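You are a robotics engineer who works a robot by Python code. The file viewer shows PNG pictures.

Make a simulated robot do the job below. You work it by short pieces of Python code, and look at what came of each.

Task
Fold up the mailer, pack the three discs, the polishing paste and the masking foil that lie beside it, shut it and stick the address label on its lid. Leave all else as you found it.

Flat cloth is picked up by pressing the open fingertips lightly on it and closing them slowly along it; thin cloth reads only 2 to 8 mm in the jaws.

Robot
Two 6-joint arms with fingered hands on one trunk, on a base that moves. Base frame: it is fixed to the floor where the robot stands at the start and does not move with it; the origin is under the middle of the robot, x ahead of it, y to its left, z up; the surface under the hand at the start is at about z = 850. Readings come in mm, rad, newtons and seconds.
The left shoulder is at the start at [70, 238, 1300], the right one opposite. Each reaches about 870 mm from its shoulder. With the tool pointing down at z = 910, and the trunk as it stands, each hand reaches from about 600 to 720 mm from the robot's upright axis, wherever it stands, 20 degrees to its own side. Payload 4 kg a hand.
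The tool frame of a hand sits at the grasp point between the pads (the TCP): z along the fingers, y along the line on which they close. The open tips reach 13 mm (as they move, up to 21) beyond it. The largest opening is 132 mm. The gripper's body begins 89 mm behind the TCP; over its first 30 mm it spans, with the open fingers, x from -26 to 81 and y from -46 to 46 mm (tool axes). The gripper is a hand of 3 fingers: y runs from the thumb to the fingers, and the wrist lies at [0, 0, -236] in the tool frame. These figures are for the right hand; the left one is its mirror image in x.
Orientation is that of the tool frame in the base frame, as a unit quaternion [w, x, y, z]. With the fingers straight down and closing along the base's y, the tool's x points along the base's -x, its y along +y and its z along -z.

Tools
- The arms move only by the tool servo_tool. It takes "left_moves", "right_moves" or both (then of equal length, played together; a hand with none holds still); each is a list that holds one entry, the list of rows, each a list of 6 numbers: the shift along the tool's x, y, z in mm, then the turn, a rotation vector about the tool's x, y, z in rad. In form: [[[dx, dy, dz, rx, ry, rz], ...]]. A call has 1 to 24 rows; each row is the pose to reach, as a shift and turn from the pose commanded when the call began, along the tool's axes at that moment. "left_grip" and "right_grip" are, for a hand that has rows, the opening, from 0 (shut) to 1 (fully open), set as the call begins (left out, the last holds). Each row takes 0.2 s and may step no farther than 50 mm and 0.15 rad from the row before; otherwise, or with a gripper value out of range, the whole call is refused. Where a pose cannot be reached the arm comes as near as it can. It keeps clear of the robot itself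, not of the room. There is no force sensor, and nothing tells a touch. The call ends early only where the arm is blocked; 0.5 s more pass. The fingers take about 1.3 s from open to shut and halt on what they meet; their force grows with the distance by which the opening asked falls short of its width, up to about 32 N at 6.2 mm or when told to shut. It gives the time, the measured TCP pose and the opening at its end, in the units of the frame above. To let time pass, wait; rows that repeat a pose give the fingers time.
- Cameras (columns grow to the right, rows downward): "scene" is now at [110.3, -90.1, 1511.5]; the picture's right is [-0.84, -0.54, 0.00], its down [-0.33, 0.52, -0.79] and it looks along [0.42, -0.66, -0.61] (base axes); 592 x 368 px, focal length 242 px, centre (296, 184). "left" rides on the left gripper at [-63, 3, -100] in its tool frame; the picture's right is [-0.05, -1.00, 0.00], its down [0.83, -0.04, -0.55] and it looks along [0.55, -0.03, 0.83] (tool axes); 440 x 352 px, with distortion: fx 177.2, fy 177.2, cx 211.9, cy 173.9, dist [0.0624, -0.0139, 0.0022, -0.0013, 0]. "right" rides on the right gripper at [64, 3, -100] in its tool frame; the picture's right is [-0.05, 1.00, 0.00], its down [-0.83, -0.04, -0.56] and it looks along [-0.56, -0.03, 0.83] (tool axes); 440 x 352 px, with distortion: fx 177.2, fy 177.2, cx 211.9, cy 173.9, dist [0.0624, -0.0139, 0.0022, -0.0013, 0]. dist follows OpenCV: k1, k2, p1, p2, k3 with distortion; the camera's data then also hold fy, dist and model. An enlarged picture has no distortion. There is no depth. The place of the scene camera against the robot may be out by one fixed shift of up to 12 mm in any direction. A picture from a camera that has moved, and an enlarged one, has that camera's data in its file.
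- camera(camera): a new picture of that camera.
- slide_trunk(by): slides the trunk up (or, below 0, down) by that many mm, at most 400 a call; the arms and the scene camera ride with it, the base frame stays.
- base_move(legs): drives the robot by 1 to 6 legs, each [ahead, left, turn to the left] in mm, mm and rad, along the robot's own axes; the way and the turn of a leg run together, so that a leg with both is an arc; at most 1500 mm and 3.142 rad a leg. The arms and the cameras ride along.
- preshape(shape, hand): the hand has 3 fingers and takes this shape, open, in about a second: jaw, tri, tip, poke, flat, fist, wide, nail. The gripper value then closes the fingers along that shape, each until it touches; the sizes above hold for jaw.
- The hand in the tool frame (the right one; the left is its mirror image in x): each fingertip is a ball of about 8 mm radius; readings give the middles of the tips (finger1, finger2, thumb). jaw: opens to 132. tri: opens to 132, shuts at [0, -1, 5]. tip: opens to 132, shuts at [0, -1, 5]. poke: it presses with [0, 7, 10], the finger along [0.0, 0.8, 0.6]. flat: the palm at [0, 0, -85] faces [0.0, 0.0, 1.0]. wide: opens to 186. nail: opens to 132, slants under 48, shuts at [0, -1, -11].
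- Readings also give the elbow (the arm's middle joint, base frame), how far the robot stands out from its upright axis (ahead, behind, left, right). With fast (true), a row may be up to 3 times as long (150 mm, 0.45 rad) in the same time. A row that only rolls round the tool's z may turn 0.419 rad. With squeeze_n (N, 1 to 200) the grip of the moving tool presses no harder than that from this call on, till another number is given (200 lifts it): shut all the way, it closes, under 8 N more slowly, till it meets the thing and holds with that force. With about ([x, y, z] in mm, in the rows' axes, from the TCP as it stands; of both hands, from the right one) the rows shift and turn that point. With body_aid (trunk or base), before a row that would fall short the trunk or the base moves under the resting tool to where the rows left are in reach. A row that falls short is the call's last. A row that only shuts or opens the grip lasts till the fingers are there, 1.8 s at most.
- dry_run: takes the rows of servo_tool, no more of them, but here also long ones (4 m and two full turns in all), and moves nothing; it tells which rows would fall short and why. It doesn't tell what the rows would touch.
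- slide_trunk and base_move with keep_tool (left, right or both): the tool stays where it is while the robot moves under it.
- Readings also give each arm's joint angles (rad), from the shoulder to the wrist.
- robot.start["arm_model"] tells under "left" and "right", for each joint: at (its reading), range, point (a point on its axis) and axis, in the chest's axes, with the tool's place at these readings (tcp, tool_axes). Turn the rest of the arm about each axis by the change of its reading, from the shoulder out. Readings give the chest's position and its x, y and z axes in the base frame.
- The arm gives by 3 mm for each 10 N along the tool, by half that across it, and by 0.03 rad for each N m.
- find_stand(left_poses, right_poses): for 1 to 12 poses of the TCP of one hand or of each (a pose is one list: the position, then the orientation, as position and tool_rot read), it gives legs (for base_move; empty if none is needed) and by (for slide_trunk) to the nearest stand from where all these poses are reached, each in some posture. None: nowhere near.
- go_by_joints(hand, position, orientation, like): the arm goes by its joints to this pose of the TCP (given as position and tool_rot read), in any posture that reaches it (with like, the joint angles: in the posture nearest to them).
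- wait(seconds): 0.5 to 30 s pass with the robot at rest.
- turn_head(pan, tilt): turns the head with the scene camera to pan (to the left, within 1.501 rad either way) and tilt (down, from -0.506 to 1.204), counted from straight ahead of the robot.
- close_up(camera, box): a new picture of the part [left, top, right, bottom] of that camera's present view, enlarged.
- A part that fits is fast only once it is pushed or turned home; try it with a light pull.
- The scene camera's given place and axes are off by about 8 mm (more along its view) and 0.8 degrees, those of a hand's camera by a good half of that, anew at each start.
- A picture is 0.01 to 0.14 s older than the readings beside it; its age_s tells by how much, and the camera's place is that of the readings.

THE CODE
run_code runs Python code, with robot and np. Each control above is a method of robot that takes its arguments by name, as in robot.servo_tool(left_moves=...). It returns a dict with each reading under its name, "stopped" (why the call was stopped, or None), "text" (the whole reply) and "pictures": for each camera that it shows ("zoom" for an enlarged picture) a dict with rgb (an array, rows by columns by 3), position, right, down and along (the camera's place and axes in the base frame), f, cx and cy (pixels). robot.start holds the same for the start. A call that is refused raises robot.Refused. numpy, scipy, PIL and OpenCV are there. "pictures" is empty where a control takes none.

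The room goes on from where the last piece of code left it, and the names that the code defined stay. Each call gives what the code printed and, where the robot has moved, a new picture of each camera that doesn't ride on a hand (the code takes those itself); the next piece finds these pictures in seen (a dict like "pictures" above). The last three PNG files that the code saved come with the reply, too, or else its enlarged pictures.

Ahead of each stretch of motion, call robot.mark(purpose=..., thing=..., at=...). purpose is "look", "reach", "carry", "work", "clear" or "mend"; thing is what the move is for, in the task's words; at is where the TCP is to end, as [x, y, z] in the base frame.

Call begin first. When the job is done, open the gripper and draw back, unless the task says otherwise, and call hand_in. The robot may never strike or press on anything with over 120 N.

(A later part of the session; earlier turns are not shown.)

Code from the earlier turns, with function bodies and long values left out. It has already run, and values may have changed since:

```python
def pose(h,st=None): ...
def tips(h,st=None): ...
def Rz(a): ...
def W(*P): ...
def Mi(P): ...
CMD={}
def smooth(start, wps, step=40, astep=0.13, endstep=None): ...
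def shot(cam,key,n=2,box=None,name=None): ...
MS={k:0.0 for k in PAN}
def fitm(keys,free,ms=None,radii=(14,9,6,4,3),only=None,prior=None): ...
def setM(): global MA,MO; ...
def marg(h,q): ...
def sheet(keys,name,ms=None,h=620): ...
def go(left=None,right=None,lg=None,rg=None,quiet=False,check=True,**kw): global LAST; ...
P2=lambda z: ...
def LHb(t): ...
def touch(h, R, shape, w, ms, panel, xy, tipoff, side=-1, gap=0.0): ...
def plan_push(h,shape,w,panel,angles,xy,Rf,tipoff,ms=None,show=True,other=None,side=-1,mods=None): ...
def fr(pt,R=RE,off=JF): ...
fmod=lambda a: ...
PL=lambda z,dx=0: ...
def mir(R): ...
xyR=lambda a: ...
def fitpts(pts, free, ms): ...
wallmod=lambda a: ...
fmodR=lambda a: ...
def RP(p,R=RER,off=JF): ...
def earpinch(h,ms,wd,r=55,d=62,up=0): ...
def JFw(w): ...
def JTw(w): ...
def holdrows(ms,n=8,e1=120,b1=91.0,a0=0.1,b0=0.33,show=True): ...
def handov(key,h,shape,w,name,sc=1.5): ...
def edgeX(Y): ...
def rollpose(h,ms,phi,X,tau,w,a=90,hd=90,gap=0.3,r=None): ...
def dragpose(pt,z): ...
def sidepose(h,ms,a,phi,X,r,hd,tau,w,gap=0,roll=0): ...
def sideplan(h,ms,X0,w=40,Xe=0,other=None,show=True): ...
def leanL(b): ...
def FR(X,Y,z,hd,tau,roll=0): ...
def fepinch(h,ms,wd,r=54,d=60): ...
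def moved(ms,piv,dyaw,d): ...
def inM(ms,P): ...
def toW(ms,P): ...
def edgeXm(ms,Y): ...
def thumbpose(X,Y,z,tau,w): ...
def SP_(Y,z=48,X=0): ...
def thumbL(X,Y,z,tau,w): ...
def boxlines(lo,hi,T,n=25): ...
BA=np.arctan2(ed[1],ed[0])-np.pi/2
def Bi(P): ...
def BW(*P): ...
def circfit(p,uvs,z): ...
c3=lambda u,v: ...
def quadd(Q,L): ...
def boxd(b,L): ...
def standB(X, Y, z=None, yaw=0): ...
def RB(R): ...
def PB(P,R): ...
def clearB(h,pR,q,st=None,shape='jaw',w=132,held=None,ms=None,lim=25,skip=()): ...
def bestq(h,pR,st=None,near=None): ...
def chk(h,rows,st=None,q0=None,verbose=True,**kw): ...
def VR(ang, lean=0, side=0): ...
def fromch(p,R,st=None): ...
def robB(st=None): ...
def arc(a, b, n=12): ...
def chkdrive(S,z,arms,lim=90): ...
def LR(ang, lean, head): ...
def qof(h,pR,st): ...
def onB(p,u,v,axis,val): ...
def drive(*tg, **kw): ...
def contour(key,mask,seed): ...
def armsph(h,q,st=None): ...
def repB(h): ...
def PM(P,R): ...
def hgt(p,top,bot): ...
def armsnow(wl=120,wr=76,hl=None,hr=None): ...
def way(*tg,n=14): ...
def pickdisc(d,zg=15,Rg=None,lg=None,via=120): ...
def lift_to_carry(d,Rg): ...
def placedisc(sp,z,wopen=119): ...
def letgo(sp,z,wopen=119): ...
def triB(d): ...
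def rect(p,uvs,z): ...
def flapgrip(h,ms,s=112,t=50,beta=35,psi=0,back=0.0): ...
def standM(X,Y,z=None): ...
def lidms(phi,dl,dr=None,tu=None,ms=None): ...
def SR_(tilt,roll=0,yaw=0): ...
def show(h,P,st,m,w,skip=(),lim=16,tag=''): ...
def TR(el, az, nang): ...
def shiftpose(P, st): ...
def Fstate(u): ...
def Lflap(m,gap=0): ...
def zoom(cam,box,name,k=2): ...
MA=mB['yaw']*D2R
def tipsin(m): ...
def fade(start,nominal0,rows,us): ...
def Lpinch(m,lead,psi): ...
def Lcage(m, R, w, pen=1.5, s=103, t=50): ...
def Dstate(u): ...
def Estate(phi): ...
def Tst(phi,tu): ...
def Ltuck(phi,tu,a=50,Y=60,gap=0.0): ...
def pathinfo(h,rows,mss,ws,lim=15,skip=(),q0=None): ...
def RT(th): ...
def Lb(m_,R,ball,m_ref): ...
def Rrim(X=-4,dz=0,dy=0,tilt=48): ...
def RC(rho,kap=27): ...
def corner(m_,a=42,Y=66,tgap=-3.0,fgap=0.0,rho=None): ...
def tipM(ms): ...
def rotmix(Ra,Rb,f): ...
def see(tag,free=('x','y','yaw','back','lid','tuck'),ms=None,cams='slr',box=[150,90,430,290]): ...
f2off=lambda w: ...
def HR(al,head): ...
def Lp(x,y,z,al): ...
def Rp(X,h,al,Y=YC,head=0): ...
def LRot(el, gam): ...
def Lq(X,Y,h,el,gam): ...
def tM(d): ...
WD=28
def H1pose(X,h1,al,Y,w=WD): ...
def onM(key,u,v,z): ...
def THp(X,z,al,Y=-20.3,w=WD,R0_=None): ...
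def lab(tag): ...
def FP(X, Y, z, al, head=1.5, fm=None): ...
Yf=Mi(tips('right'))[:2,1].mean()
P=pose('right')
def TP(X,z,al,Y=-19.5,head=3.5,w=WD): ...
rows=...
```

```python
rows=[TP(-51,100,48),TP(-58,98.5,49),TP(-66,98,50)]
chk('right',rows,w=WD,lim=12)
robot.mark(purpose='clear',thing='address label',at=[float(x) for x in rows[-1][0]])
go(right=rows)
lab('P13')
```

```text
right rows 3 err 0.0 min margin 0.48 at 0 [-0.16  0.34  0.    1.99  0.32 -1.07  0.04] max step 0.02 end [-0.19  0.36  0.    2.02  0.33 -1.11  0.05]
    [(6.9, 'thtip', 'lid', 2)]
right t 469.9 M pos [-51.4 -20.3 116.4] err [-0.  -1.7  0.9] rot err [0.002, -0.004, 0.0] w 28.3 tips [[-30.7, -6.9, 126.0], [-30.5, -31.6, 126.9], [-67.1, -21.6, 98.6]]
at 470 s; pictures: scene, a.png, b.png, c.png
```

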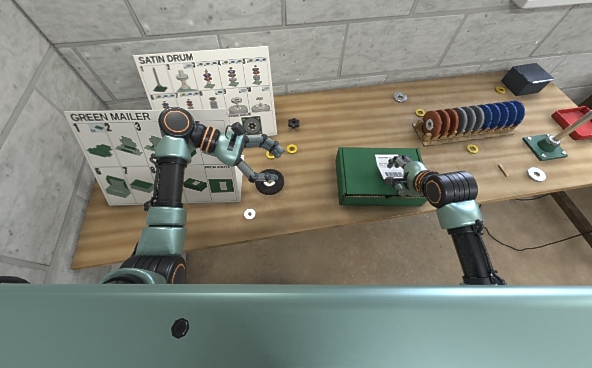

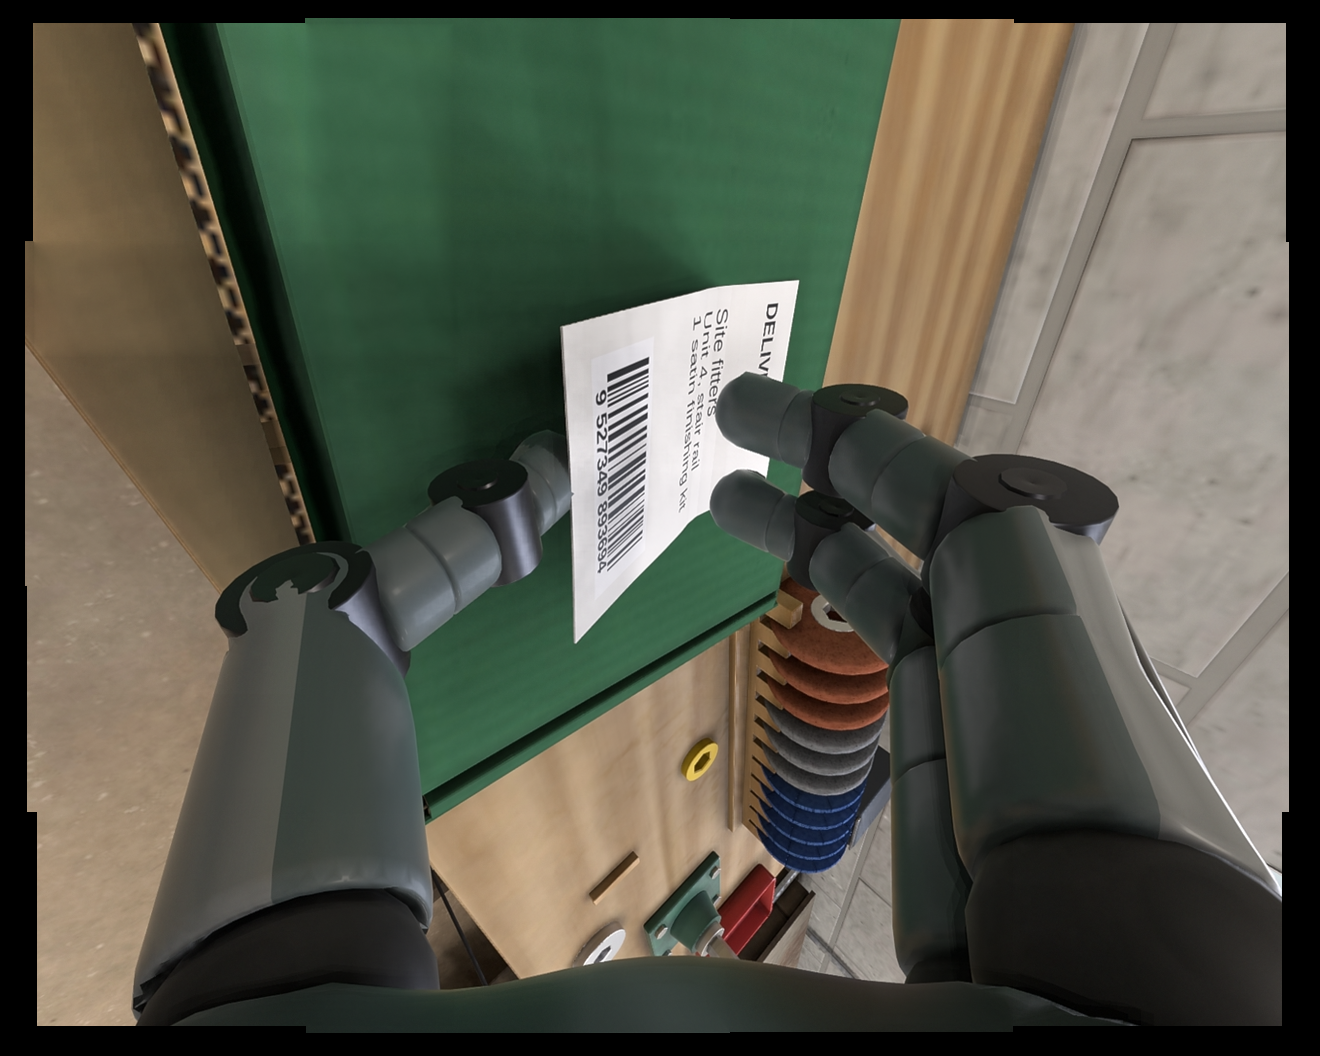

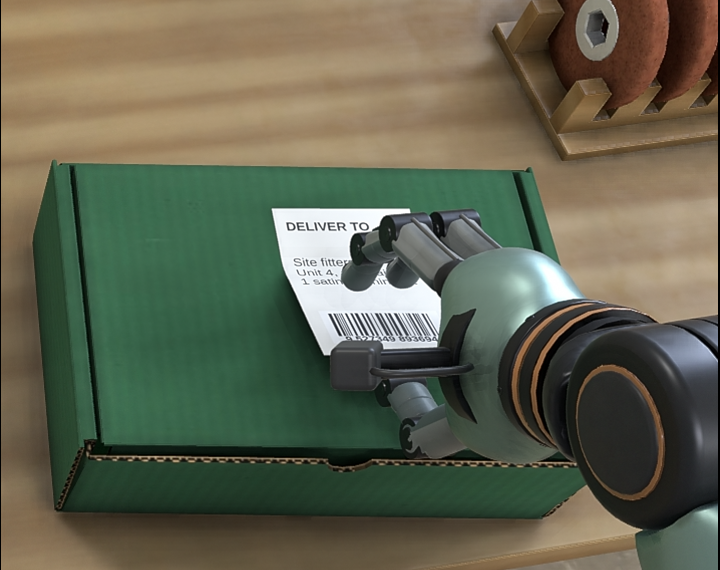

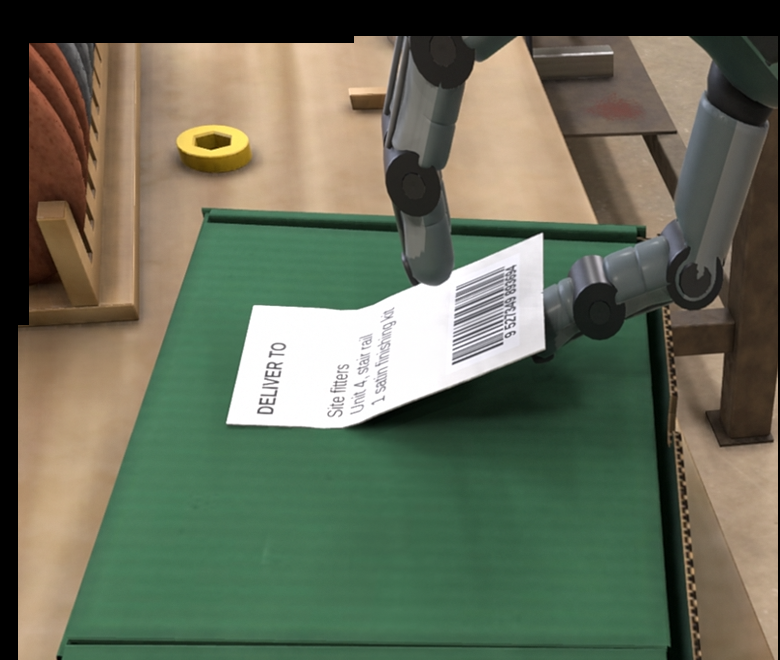

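```python
m=dict(MS); m['x']-=18; m['yaw']-=4; m['y']-=6
shot('scene','SP13b',4,box=[325,120,450,220])
m=fitm(['SP13b','RP13','LP13'],['x','y','yaw','lid'],ms=m); print(m['back']+m['lid']-90)
sheet(['SP13b','LP13'],'a.png',ms=m)
MS.update({k:m[k] for k in ('x','y','yaw','lid')}); setM()
print('corners B',[Bi(W(x,y,0))[:2].round(0) for x,y in((-93,135),(-93,-135),(92,135),(92,-135))])
tM({'RP13':(798,281),'SP13':(272,209),'LP13':(226,424)}); tM({'SP13':(409,209),'LP13':(253,305)}); tM({'RP13':(714,288),'SP13':(283,264),'LP13':(350,427)}); tM({'RP13':(562,326),'LP13':(545,350),'SP13':(324,354)})
print(Mi(tips('right')).round(1)); Rc=Rz(MA).T@CMD['right'][1]; print(Rc.round(3))
```

```text
fit {'x': 399.9, 'y': 149.4, 'yaw': 1.7, 'lid': 88.8} med 0.81
90.43669061183192
corners B [array([ 62., 170.]), array([ 14., -96.]), array([244., 136.]), array([ 196., -129.])]
[60.6 15.  79.5] [1.7, 1.4, 0.7]
[ 63.3 -63.5  78.1] [0.4, 0.4]
[20.9 14.6 79.9] [2.1, 2.6, 0.7]
[-48.3  12.7 105.5] [2.1, 0.8, 1.7]
[[-13.5  -5.1 126. ]
 [-11.8 -29.8 126.9]
 [-49.  -21.9  98.6]]
[[-0.12  0.76  0.64]
 [ 0.99  0.09  0.08]
 [ 0.    0.64 -0.77]]
at 470 s; pictures: a.png
```

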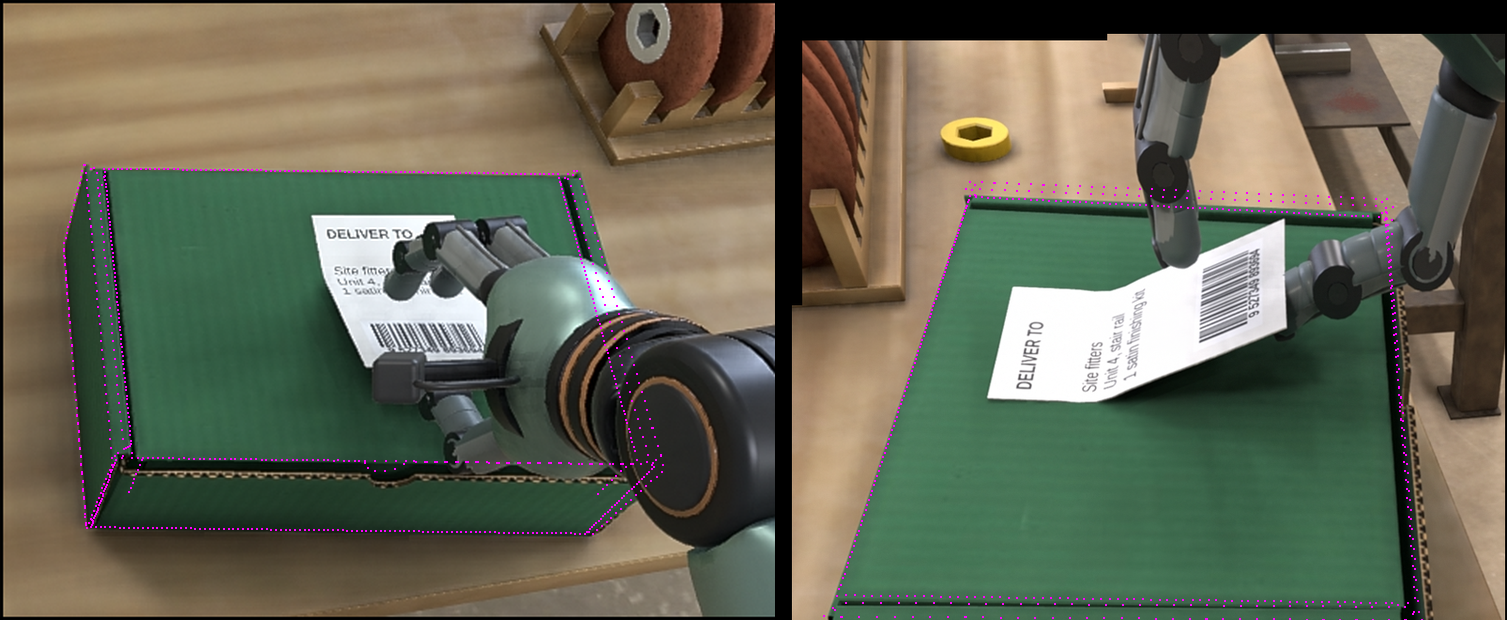

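View /workdir/runs/start0/a.png

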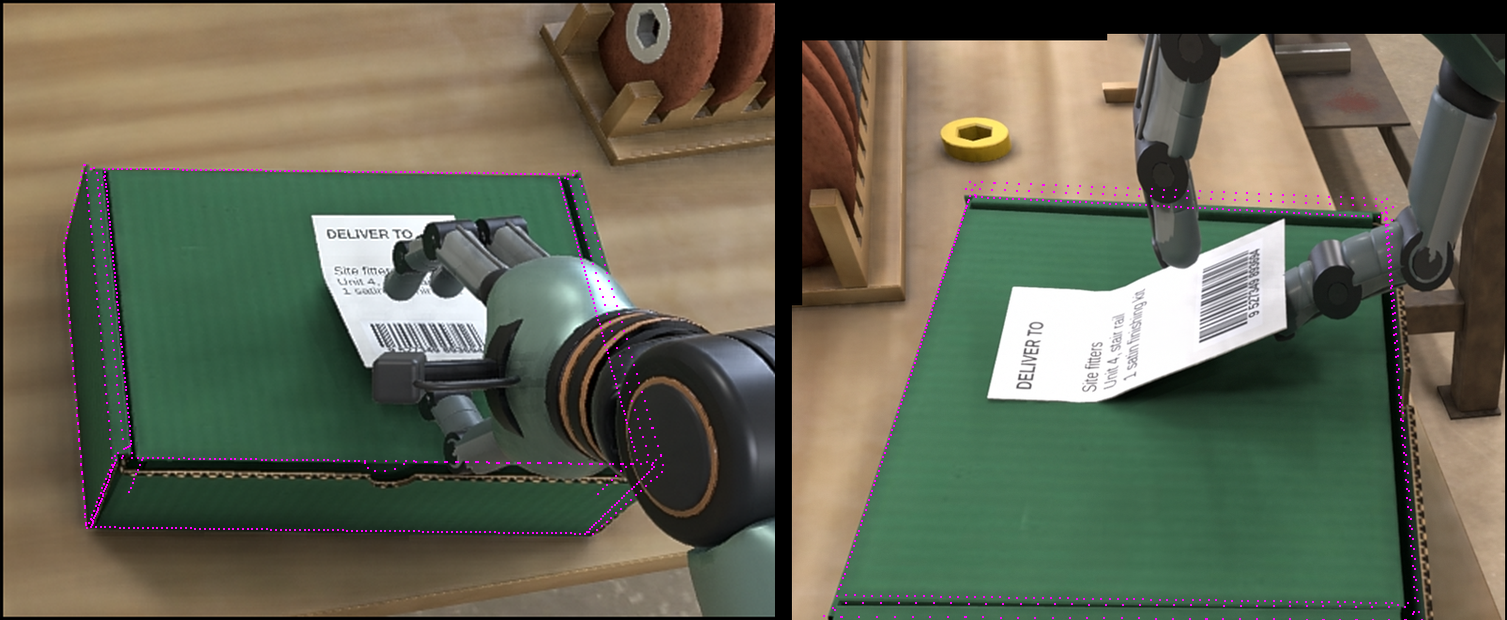

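```python
Yt=-20.8
rows=[TP(-48,98,57,Yt,6.5),TP(-48,98,64.5,Yt,6),TP(-47.5,98,72,Yt,6),TP(-47,98,79.5,Yt,5.5),TP(-46,97.5,87,Yt,5),TP(-44.5,97,94.5,Yt,5),TP(-43.5,95,100,Yt,5),TP(-43,92.5,101,Yt,5),TP(-43,92,101,Yt,5)]
chk('right',rows,w=WD,lim=8); print([Mi(r_[0]+r_[1]@np.array([0,22.5,5])).round(1) for r_ in rows[-4:]])
robot.mark(purpose='work',thing='address label',at=[float(x) for x in rows[-1][0]])
go(right=rows)
lab('P14')
```

```text
right rows 9 err 0.0 min margin 0.03 at 6 [ 0.48  0.13  0.    1.32  0.1  -1.98 -0.12] max step 0.19 end [ 0.5   0.12  0.    1.28  0.09 -1.97 -0.12]
    [(-9.4, 'f2tip', 'lid', 8)]
[array([  0.1, -16.9,  92.5]), array([  0.5, -17. ,  86.2]), array([  0.8, -17. ,  82.9]), array([  0.8, -17. ,  82.4])]
right t 472.2 M pos [-20.2 -20.1  95.4] err [ 0.  -1.3  3.8] rot err [-0.001, -0.009, 0.001] w 27.1 tips [[-1.6, -6.4, 87.7], [-1.1, -30.4, 87.4], [-43.2, -22.4, 94.3]]
at 472 s; pictures: scene, a.png, b.png, c.png
```

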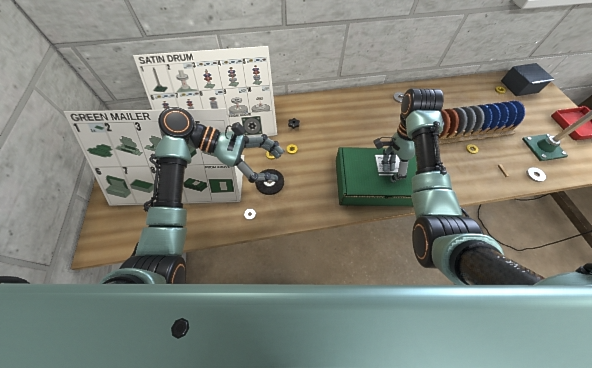

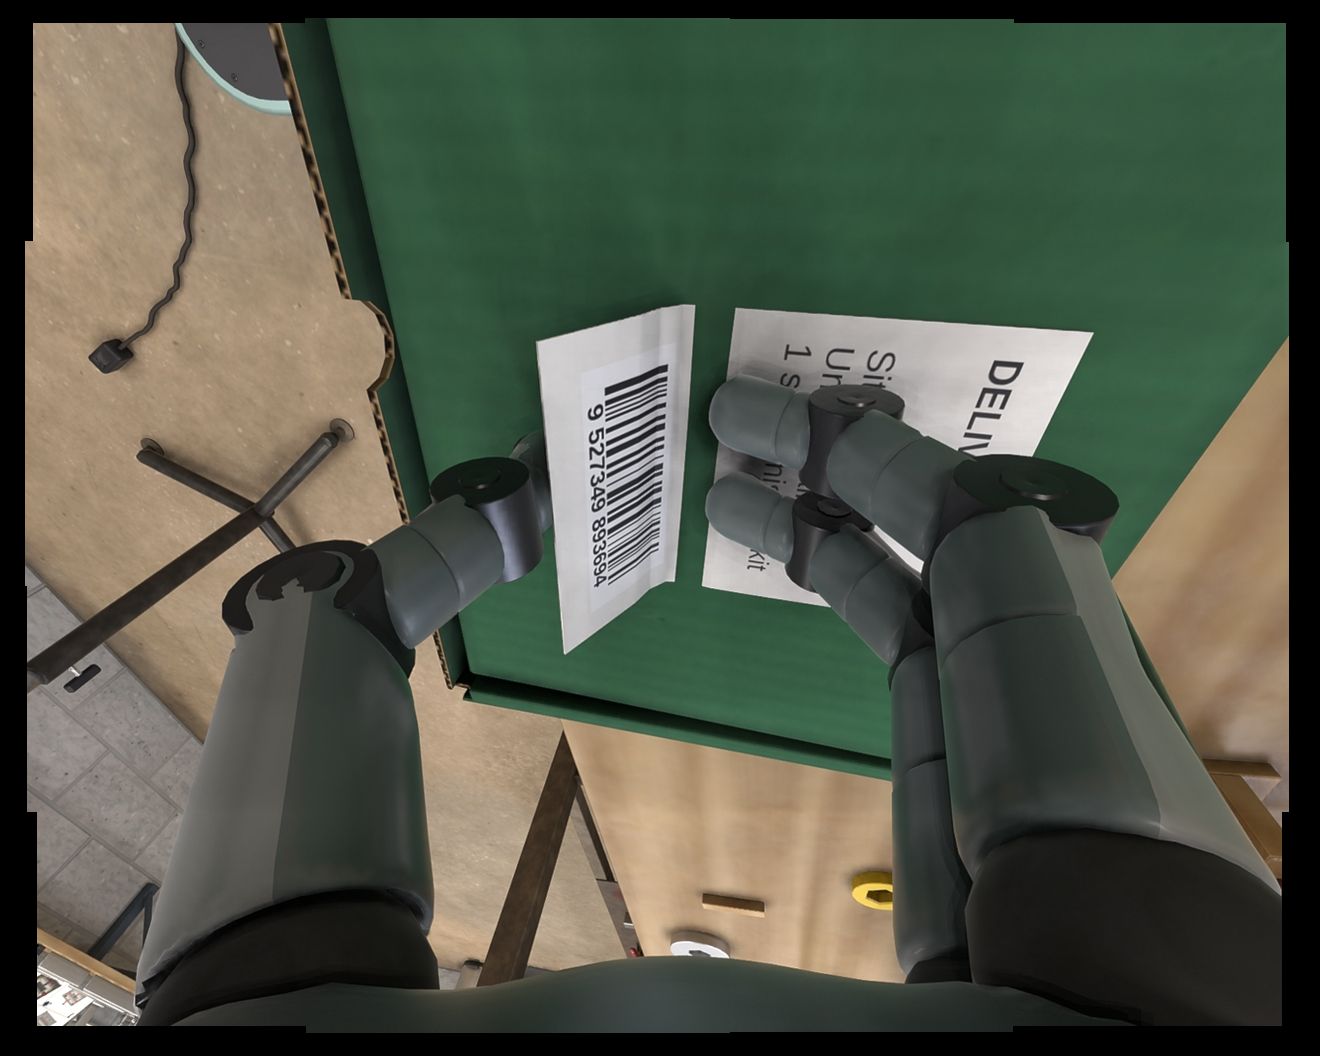

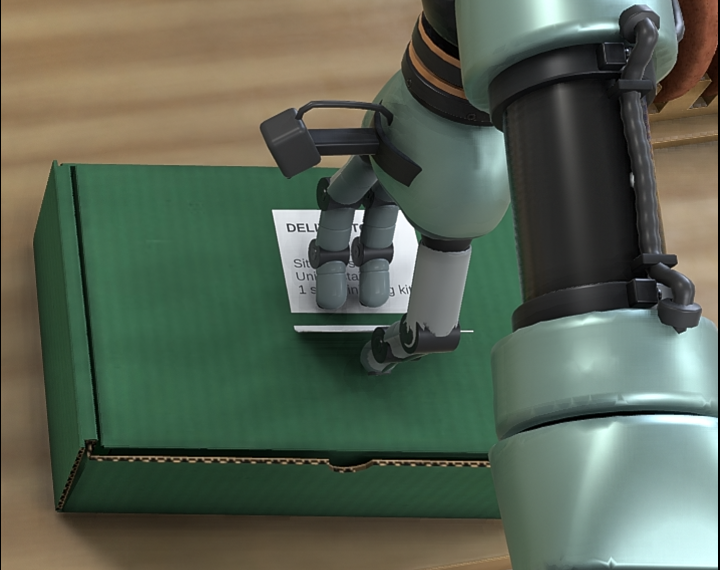

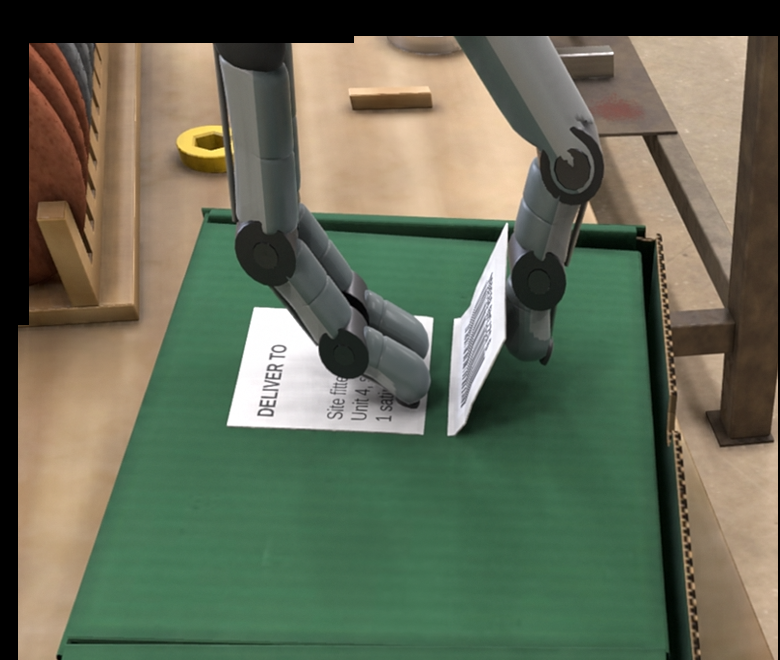

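```python
W3=64
Pn=FP(18.5,-15.5,83.0,97.5,5,fm=np.array([0,W3/2+8.5,5.])); print(Mi(Pn[0]).round(1),Mi(CMD['right'][0]).round(1))
robot.mark(purpose='clear',thing='address label',at=[float(x) for x in Pn[0]])
go(right=[Pn,Pn],rg=W3/132)
lab('P15')
```

```text
[-20.9 -18.9  93.2] [-20.2 -18.8  91.6]
right t 473.1 M pos [-20.5 -18.8  98.8] err [0.3 0.2 5.6] rot err [0.002, -0.009, 0.001] w 69.5 tips [[25.4, -2.2, 89.2], [26.9, -26.3, 88.6], [-61.5, -23.5, 100.0]]
at 473 s; pictures: scene, a.png, b.png, c.png
```

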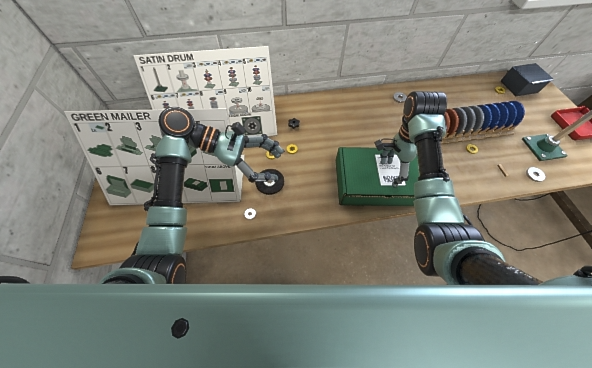

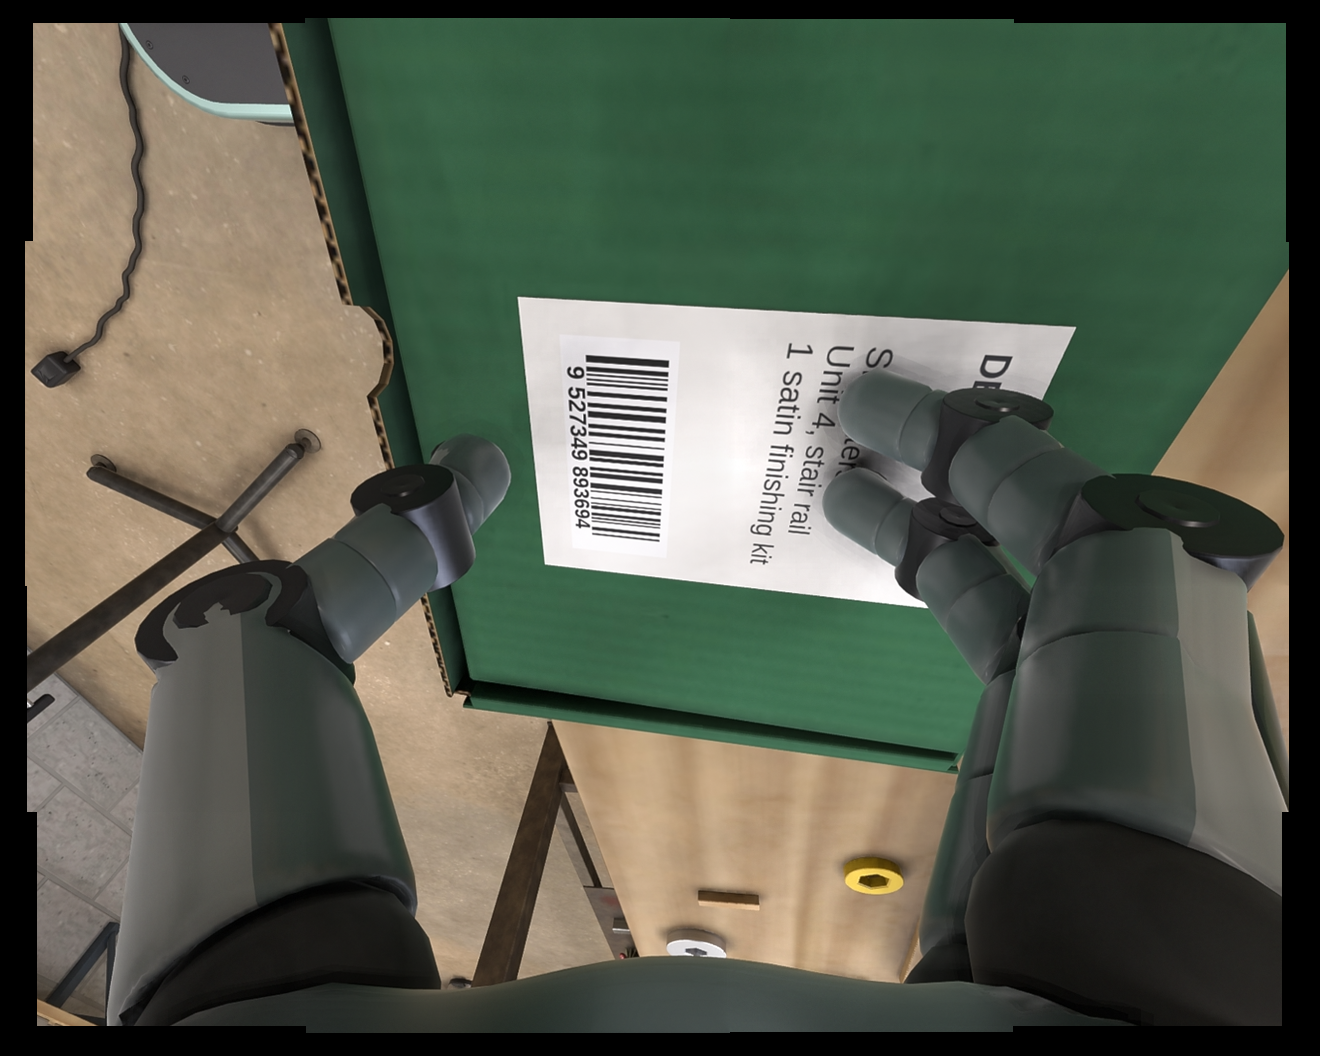

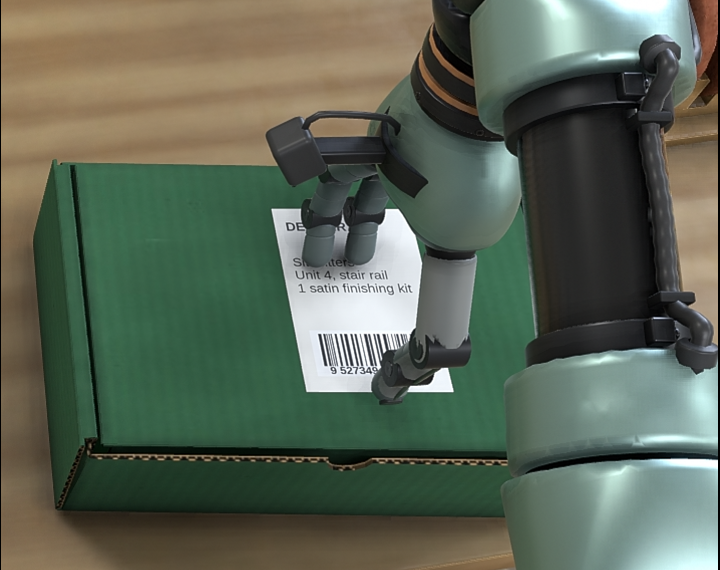

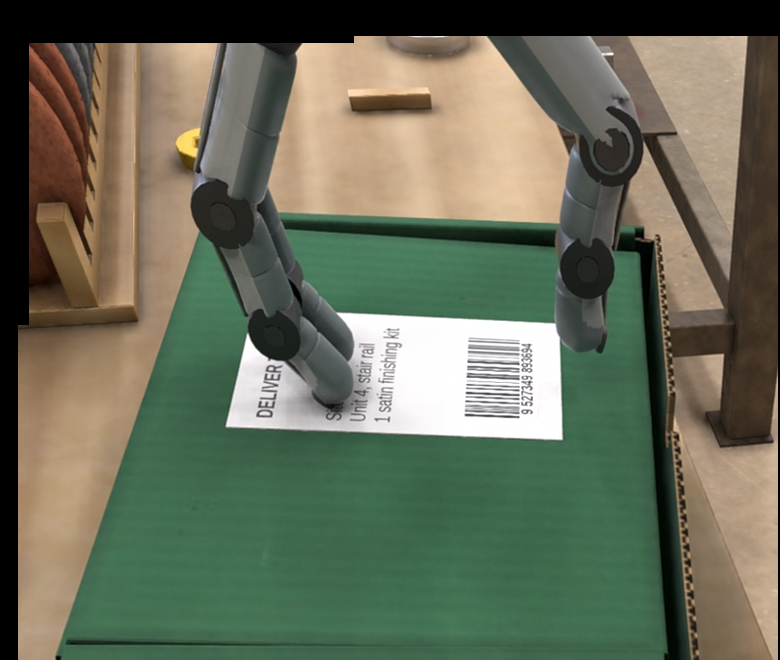

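```python
fm3=np.array([0,W3/2+8.5,5.])
def DP(X,Y,z,al): return FP(X,Y,z,al,2,fm=fm3)
rows=[FP(18.5,-15,94,96,4.5,fm=fm3),DP(6,-13,102,93),DP(-18,-10,103,90),DP(-33,-8,97,88),DP(-35,-8,88,88),DP(-35,-8,81.7,88),DP(-35,-8,81.7,88)]
MS['front']=86; MS['lid']=92.7+90-MS['back']
pathinfo('right',rows,MS,[W3],lim=12,skip=('lid',))
robot.mark(purpose='work',thing='address label',at=[float(x) for x in rows[-1][0]])
go(right=rows)
shot('left','LP16',6,box=[95,0,225,110],name='c.png')
```

```text
right rows 7 err 0.0 min margin 0.04 at 1 [ 0.36  0.15  0.    1.55  0.15 -1.97 -0.03] max step 0.16 end [ 0.15  0.17  0.    1.76  0.18 -1.87  0.01]
   0 [-21. -18. 103.] []
   1 [-34. -14. 109.] []
   2 [-58. -11. 108.] [(11.4, 'thtip', 'front')]
   3 [-74.  -9. 101.] []
   4 [-76.  -9.  92.] [(10.7, 'thtip', 'front')]
   5 [-76.  -9.  85.] [(10.7, 'thtip', 'front')]
   6 [-76.  -9.  85.] [(10.7, 'thtip', 'front')]
right t 475.0 M pos [-74.7 -11.2  90.5] err [ 1.  -1.8  5.2] rot err [-0.002, -0.012, -0.003] w 63.4 tips [[-35.7, 2.3, 87.4], [-33.9, -22.1, 86.8], [-115.5, -13.6, 84.8]]
at 475 s; pictures: scene, c.png
```

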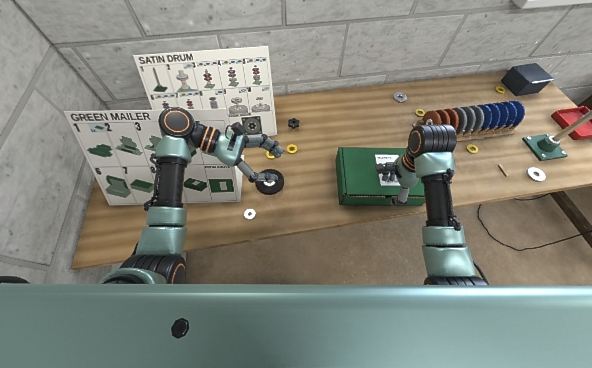

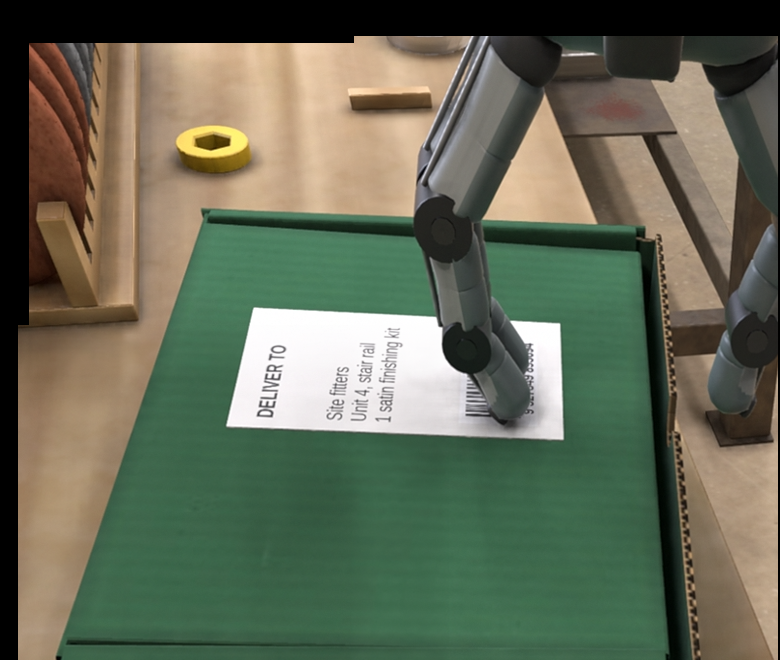

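```python
rows=[DP(-35,-12,95,88),DP(-35,-30,97,88),DP(-35,-38,89,88),DP(-35,-38,83.3,88),DP(-35,-38,83.3,88),
      DP(-34,-38,97,89),DP(-16,-38,102,92),DP(1,-38,97,95),DP(3,-38,84.3,95),DP(3,-38,84.3,95),
      DP(8,-38,97,95),DP(36,-38,99,95),DP(43,-38,86.3,95),DP(43,-38,86.3,95),
      DP(43,-34,98,95),DP(43,-12,98,95),DP(43,-8,86.3,95),DP(43,-8,86.3,95)]
Q=pathinfo('right',rows,MS,[W3],lim=8,skip=('lid',))
print([round(marg('right',q),2) for q in Q])
```

```text
right rows 18 err 0.0 min margin 0.03 at 7 [ 0.37  0.22  0.    1.52  0.21 -1.97 -0.04] max step 0.14 end [ 0.5   0.11  0.    1.3   0.1  -1.89 -0.06]
   0 [-76. -13.  99.] []
   1 [-76. -31. 101.] []
   2 [-76. -39.  93.] []
   3 [-76. -39.  87.] []
   4 [-76. -39.  87.] []
   5 [-75. -39. 101.] []
   6 [-56. -39. 108.] []
   7 [-39. -39. 106.] []
   8 [-37. -39.  93.] []
   9 [-37. -39.  93.] []
   10 [-32. -39. 106.] []
   11 [ -4. -39. 108.] []
   12 [  3. -39.  95.] []
   13 [  3. -39.  95.] []
   14 [  3. -35. 107.] []
   15 [  3. -13. 107.] []
   16 [ 3. -9. 95.] []
   17 [ 3. -9. 95.] []
[np.float64(0.1), np.float64(0.1), np.float64(0.14), np.float64(0.15), np.float64(0.15), np.float64(0.1), np.float64(0.04), np.float64(0.03), np.float64(0.07), np.float64(0.07), np.float64(0.04), np.float64(0.08), np.float64(0.13), np.float64(0.13), np.float64(0.09), np.float64(0.08), np.float64(0.12), np.float64(0.12)]
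at 475 s; pictures: none, as the robot has not moved
```

```python
rows=[DP(-35,-12,95,88),DP(-35,-30,97,88),DP(-35,-38,89,88),DP(-35,-38,83.3,88),DP(-35,-38,83.3,88),
      DP(-34,-38,97,88.5),DP(-16,-38,103,90),DP(1,-38,97,92),DP(3,-38,84.3,92.5),DP(3,-38,84.3,92.5),
      DP(8,-38,97,92.5),DP(36,-38,99,93.5),DP(43,-38,86.3,94),DP(43,-38,86.3,94),
      DP(43,-34,98,94),DP(43,-12,98,94),DP(43,-8,86.3,94),DP(43,-8,86.3,94)]
Q=chk('right',rows,w=W3,lim=10,skip=('lid',))
robot.mark(purpose='work',thing='address label',at=[float(x) for x in rows[-1][0]])
go(right=rows)
lab('P17')
```

```text
right rows 18 err 0.0 min margin 0.07 at 6 [ 0.25  0.25  0.    1.69  0.27 -1.93  0.01] max step 0.15 end [ 0.48  0.12  0.    1.33  0.1  -1.88 -0.05]
    [(7.6, 'thtip', 'tuck', 8), (9.5, 'thtip', 'front', 8)]
right t 478.8 M pos [ 4.2 -8.8 97.3] err [1.3 0.6 3.2] rot err [-0.005, -0.006, -0.003] w 63.7 tips [[42.6, 4.6, 89.8], [44.4, -19.7, 89.2], [-37.0, -11.2, 96.1]]
at 479 s; pictures: scene, a.png, b.png, c.png
```

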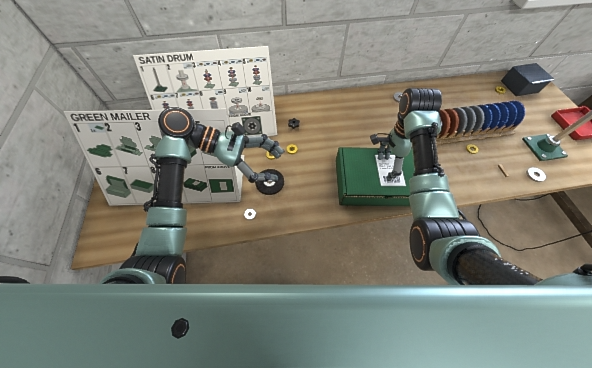

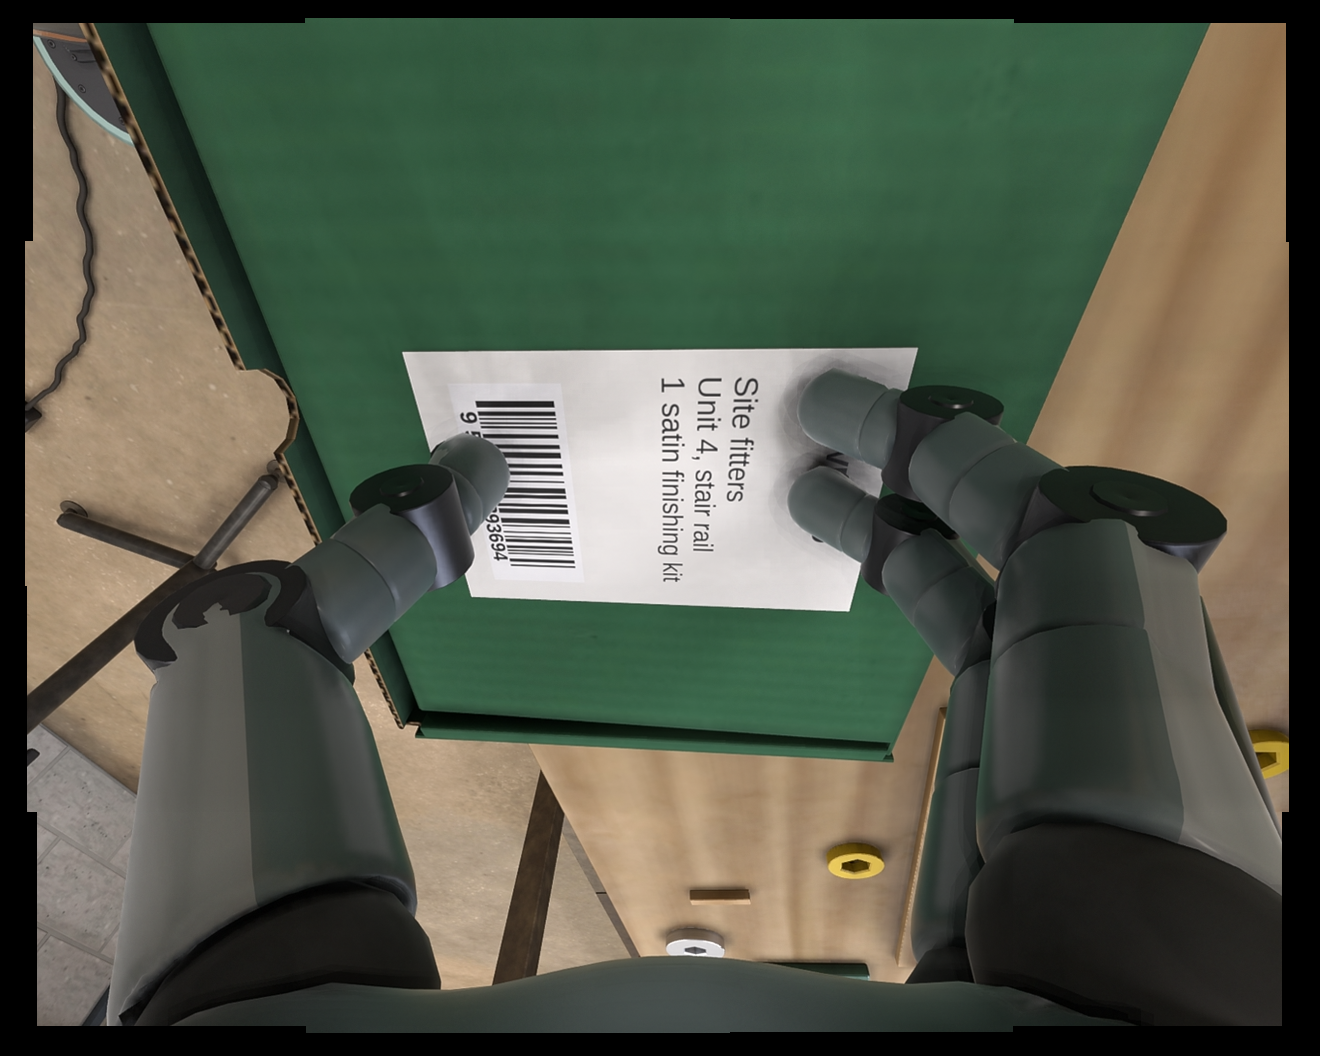

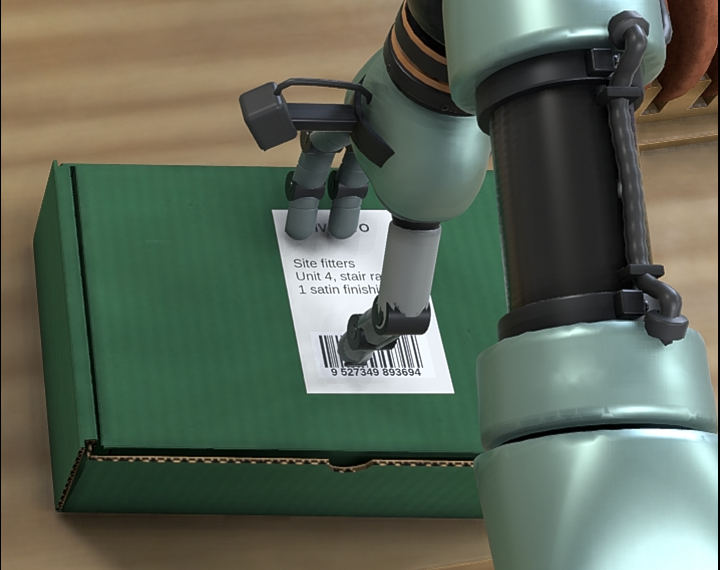

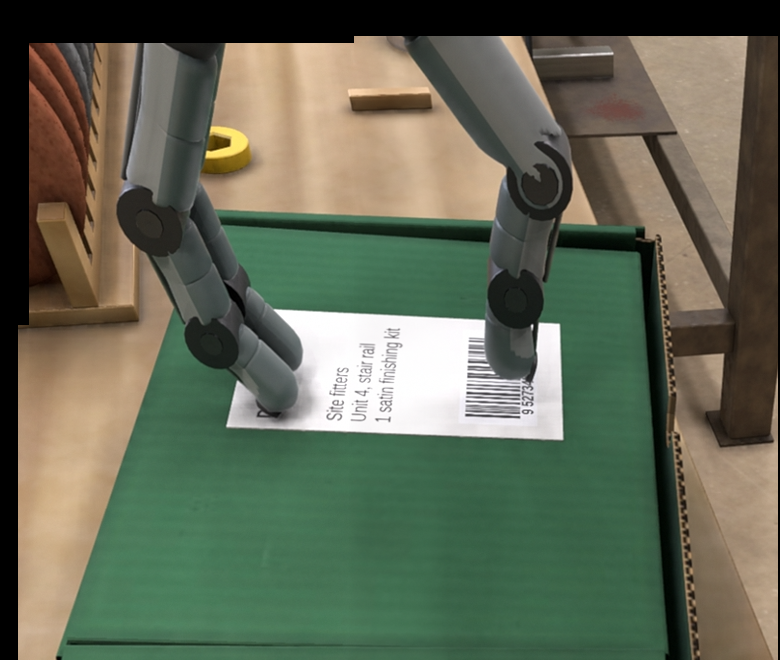

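```python
r1=[DP(42,-9,100,93),DP(34,-14,124,89)]
End=DP(-150,-120,230,52)
robot.mark(purpose='clear',thing='mailer',at=[float(x) for x in End[0]])
r2=smooth(r1[-1],[DP(-20,-45,185,74),End],step=40,astep=0.13)
Q=chk('right',r1+r2,w=132,lim=40,skip=('lid',))
L0=CMD['left']; Le=(L0[0]+Rz(BA)@np.array([-110,0,15.]),L0[1]); l2=[(L0[0]+(Le[0]-L0[0])*(i+1)/len(r2),L0[1]) for i in range(len(r2))]
QL=chk('left',l2,w=132,lim=80)
```

```text
right rows 8 err 319.5 min margin 0.00 at 6 [-0.57  1.48  0.    2.51  1.34 -0.78  0.5 ] max step 0.73 end [-0.71  1.43  0.    2.51  1.46 -0.53  0.23]
    [(10.2, 'f2tip', 'back', 0), (23.7, 'thtip', 'front', 0), (25.8, 'thtip', 'tuck', 0)]
left rows 6 err 0.0 min margin 0.16 at 5 [-0.05  0.02  0.    2.06  1.2  -1.85  0.37] max step 0.08 end [-0.05  0.02  0.    2.06  1.2  -1.85  0.37]
    []
at 479 s; pictures: none, as the robot has not moved
```

```python
End=DP(-45,-45,235,50)
r2=smooth(r1[-1],[DP(5,-25,180,72),End],step=36,astep=0.13)
Q=chk('right',r1+r2,w=132,lim=40,skip=('lid',)); print([round(float(marg('right',q)),2) for q in Q])
l2=[(L0[0]+(Le[0]-L0[0])*(i+1)/len(r2),L0[1]) for i in range(len(r2))]
if min(marg('right',q) for q in Q)>0.02:
    robot.mark(purpose='clear',thing='mailer',at=[float(x) for x in End[0]])
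    go(right=r1,quiet=True)
    go(left=l2,right=r2,lg=1.0,rg=1.0)
    shot('scene','SE',2,name='a.png'); shot('scene','SE2',6,box=[325,125,450,220],name='b.png'); shot('right','RE',3,name='c.png')
```

```text
right rows 8 err 0.0 min margin 0.07 at 1 [ 0.41  0.15  0.    1.54  0.16 -1.94 -0.03] max step 0.25 end [-0.31  0.85  0.    2.36  0.46 -1.21  0.58]
    [(10.2, 'f2tip', 'back', 0), (23.7, 'thtip', 'front', 0), (25.8, 'thtip', 'tuck', 0)]
[0.1, 0.07, 0.09, 0.15, 0.23, 0.35, 0.25, 0.16]
left t 482.1 M pos [-185.7  306.5  230.3] err [-2.7 -2.1  2.5] rot err [0.003, 0.001, 0.001] w 131.8 tips [[-112.3, 290.1, 237.3], [-111.4, 300.4, 216.2], [-261.3, 308.6, 229.7]]
right t 482.1 M pos [-82.1 -51.2 213.8] err [-2.9 -5.   1. ] rot err [-0.004, 0.001, 0.002] w 130.1 tips [[-22.8, -36.4, 257.1], [-21.8, -61.0, 257.9], [-137.5, -53.1, 163.1]]
at 482 s; pictures: scene, a.png, b.png, c.png
```

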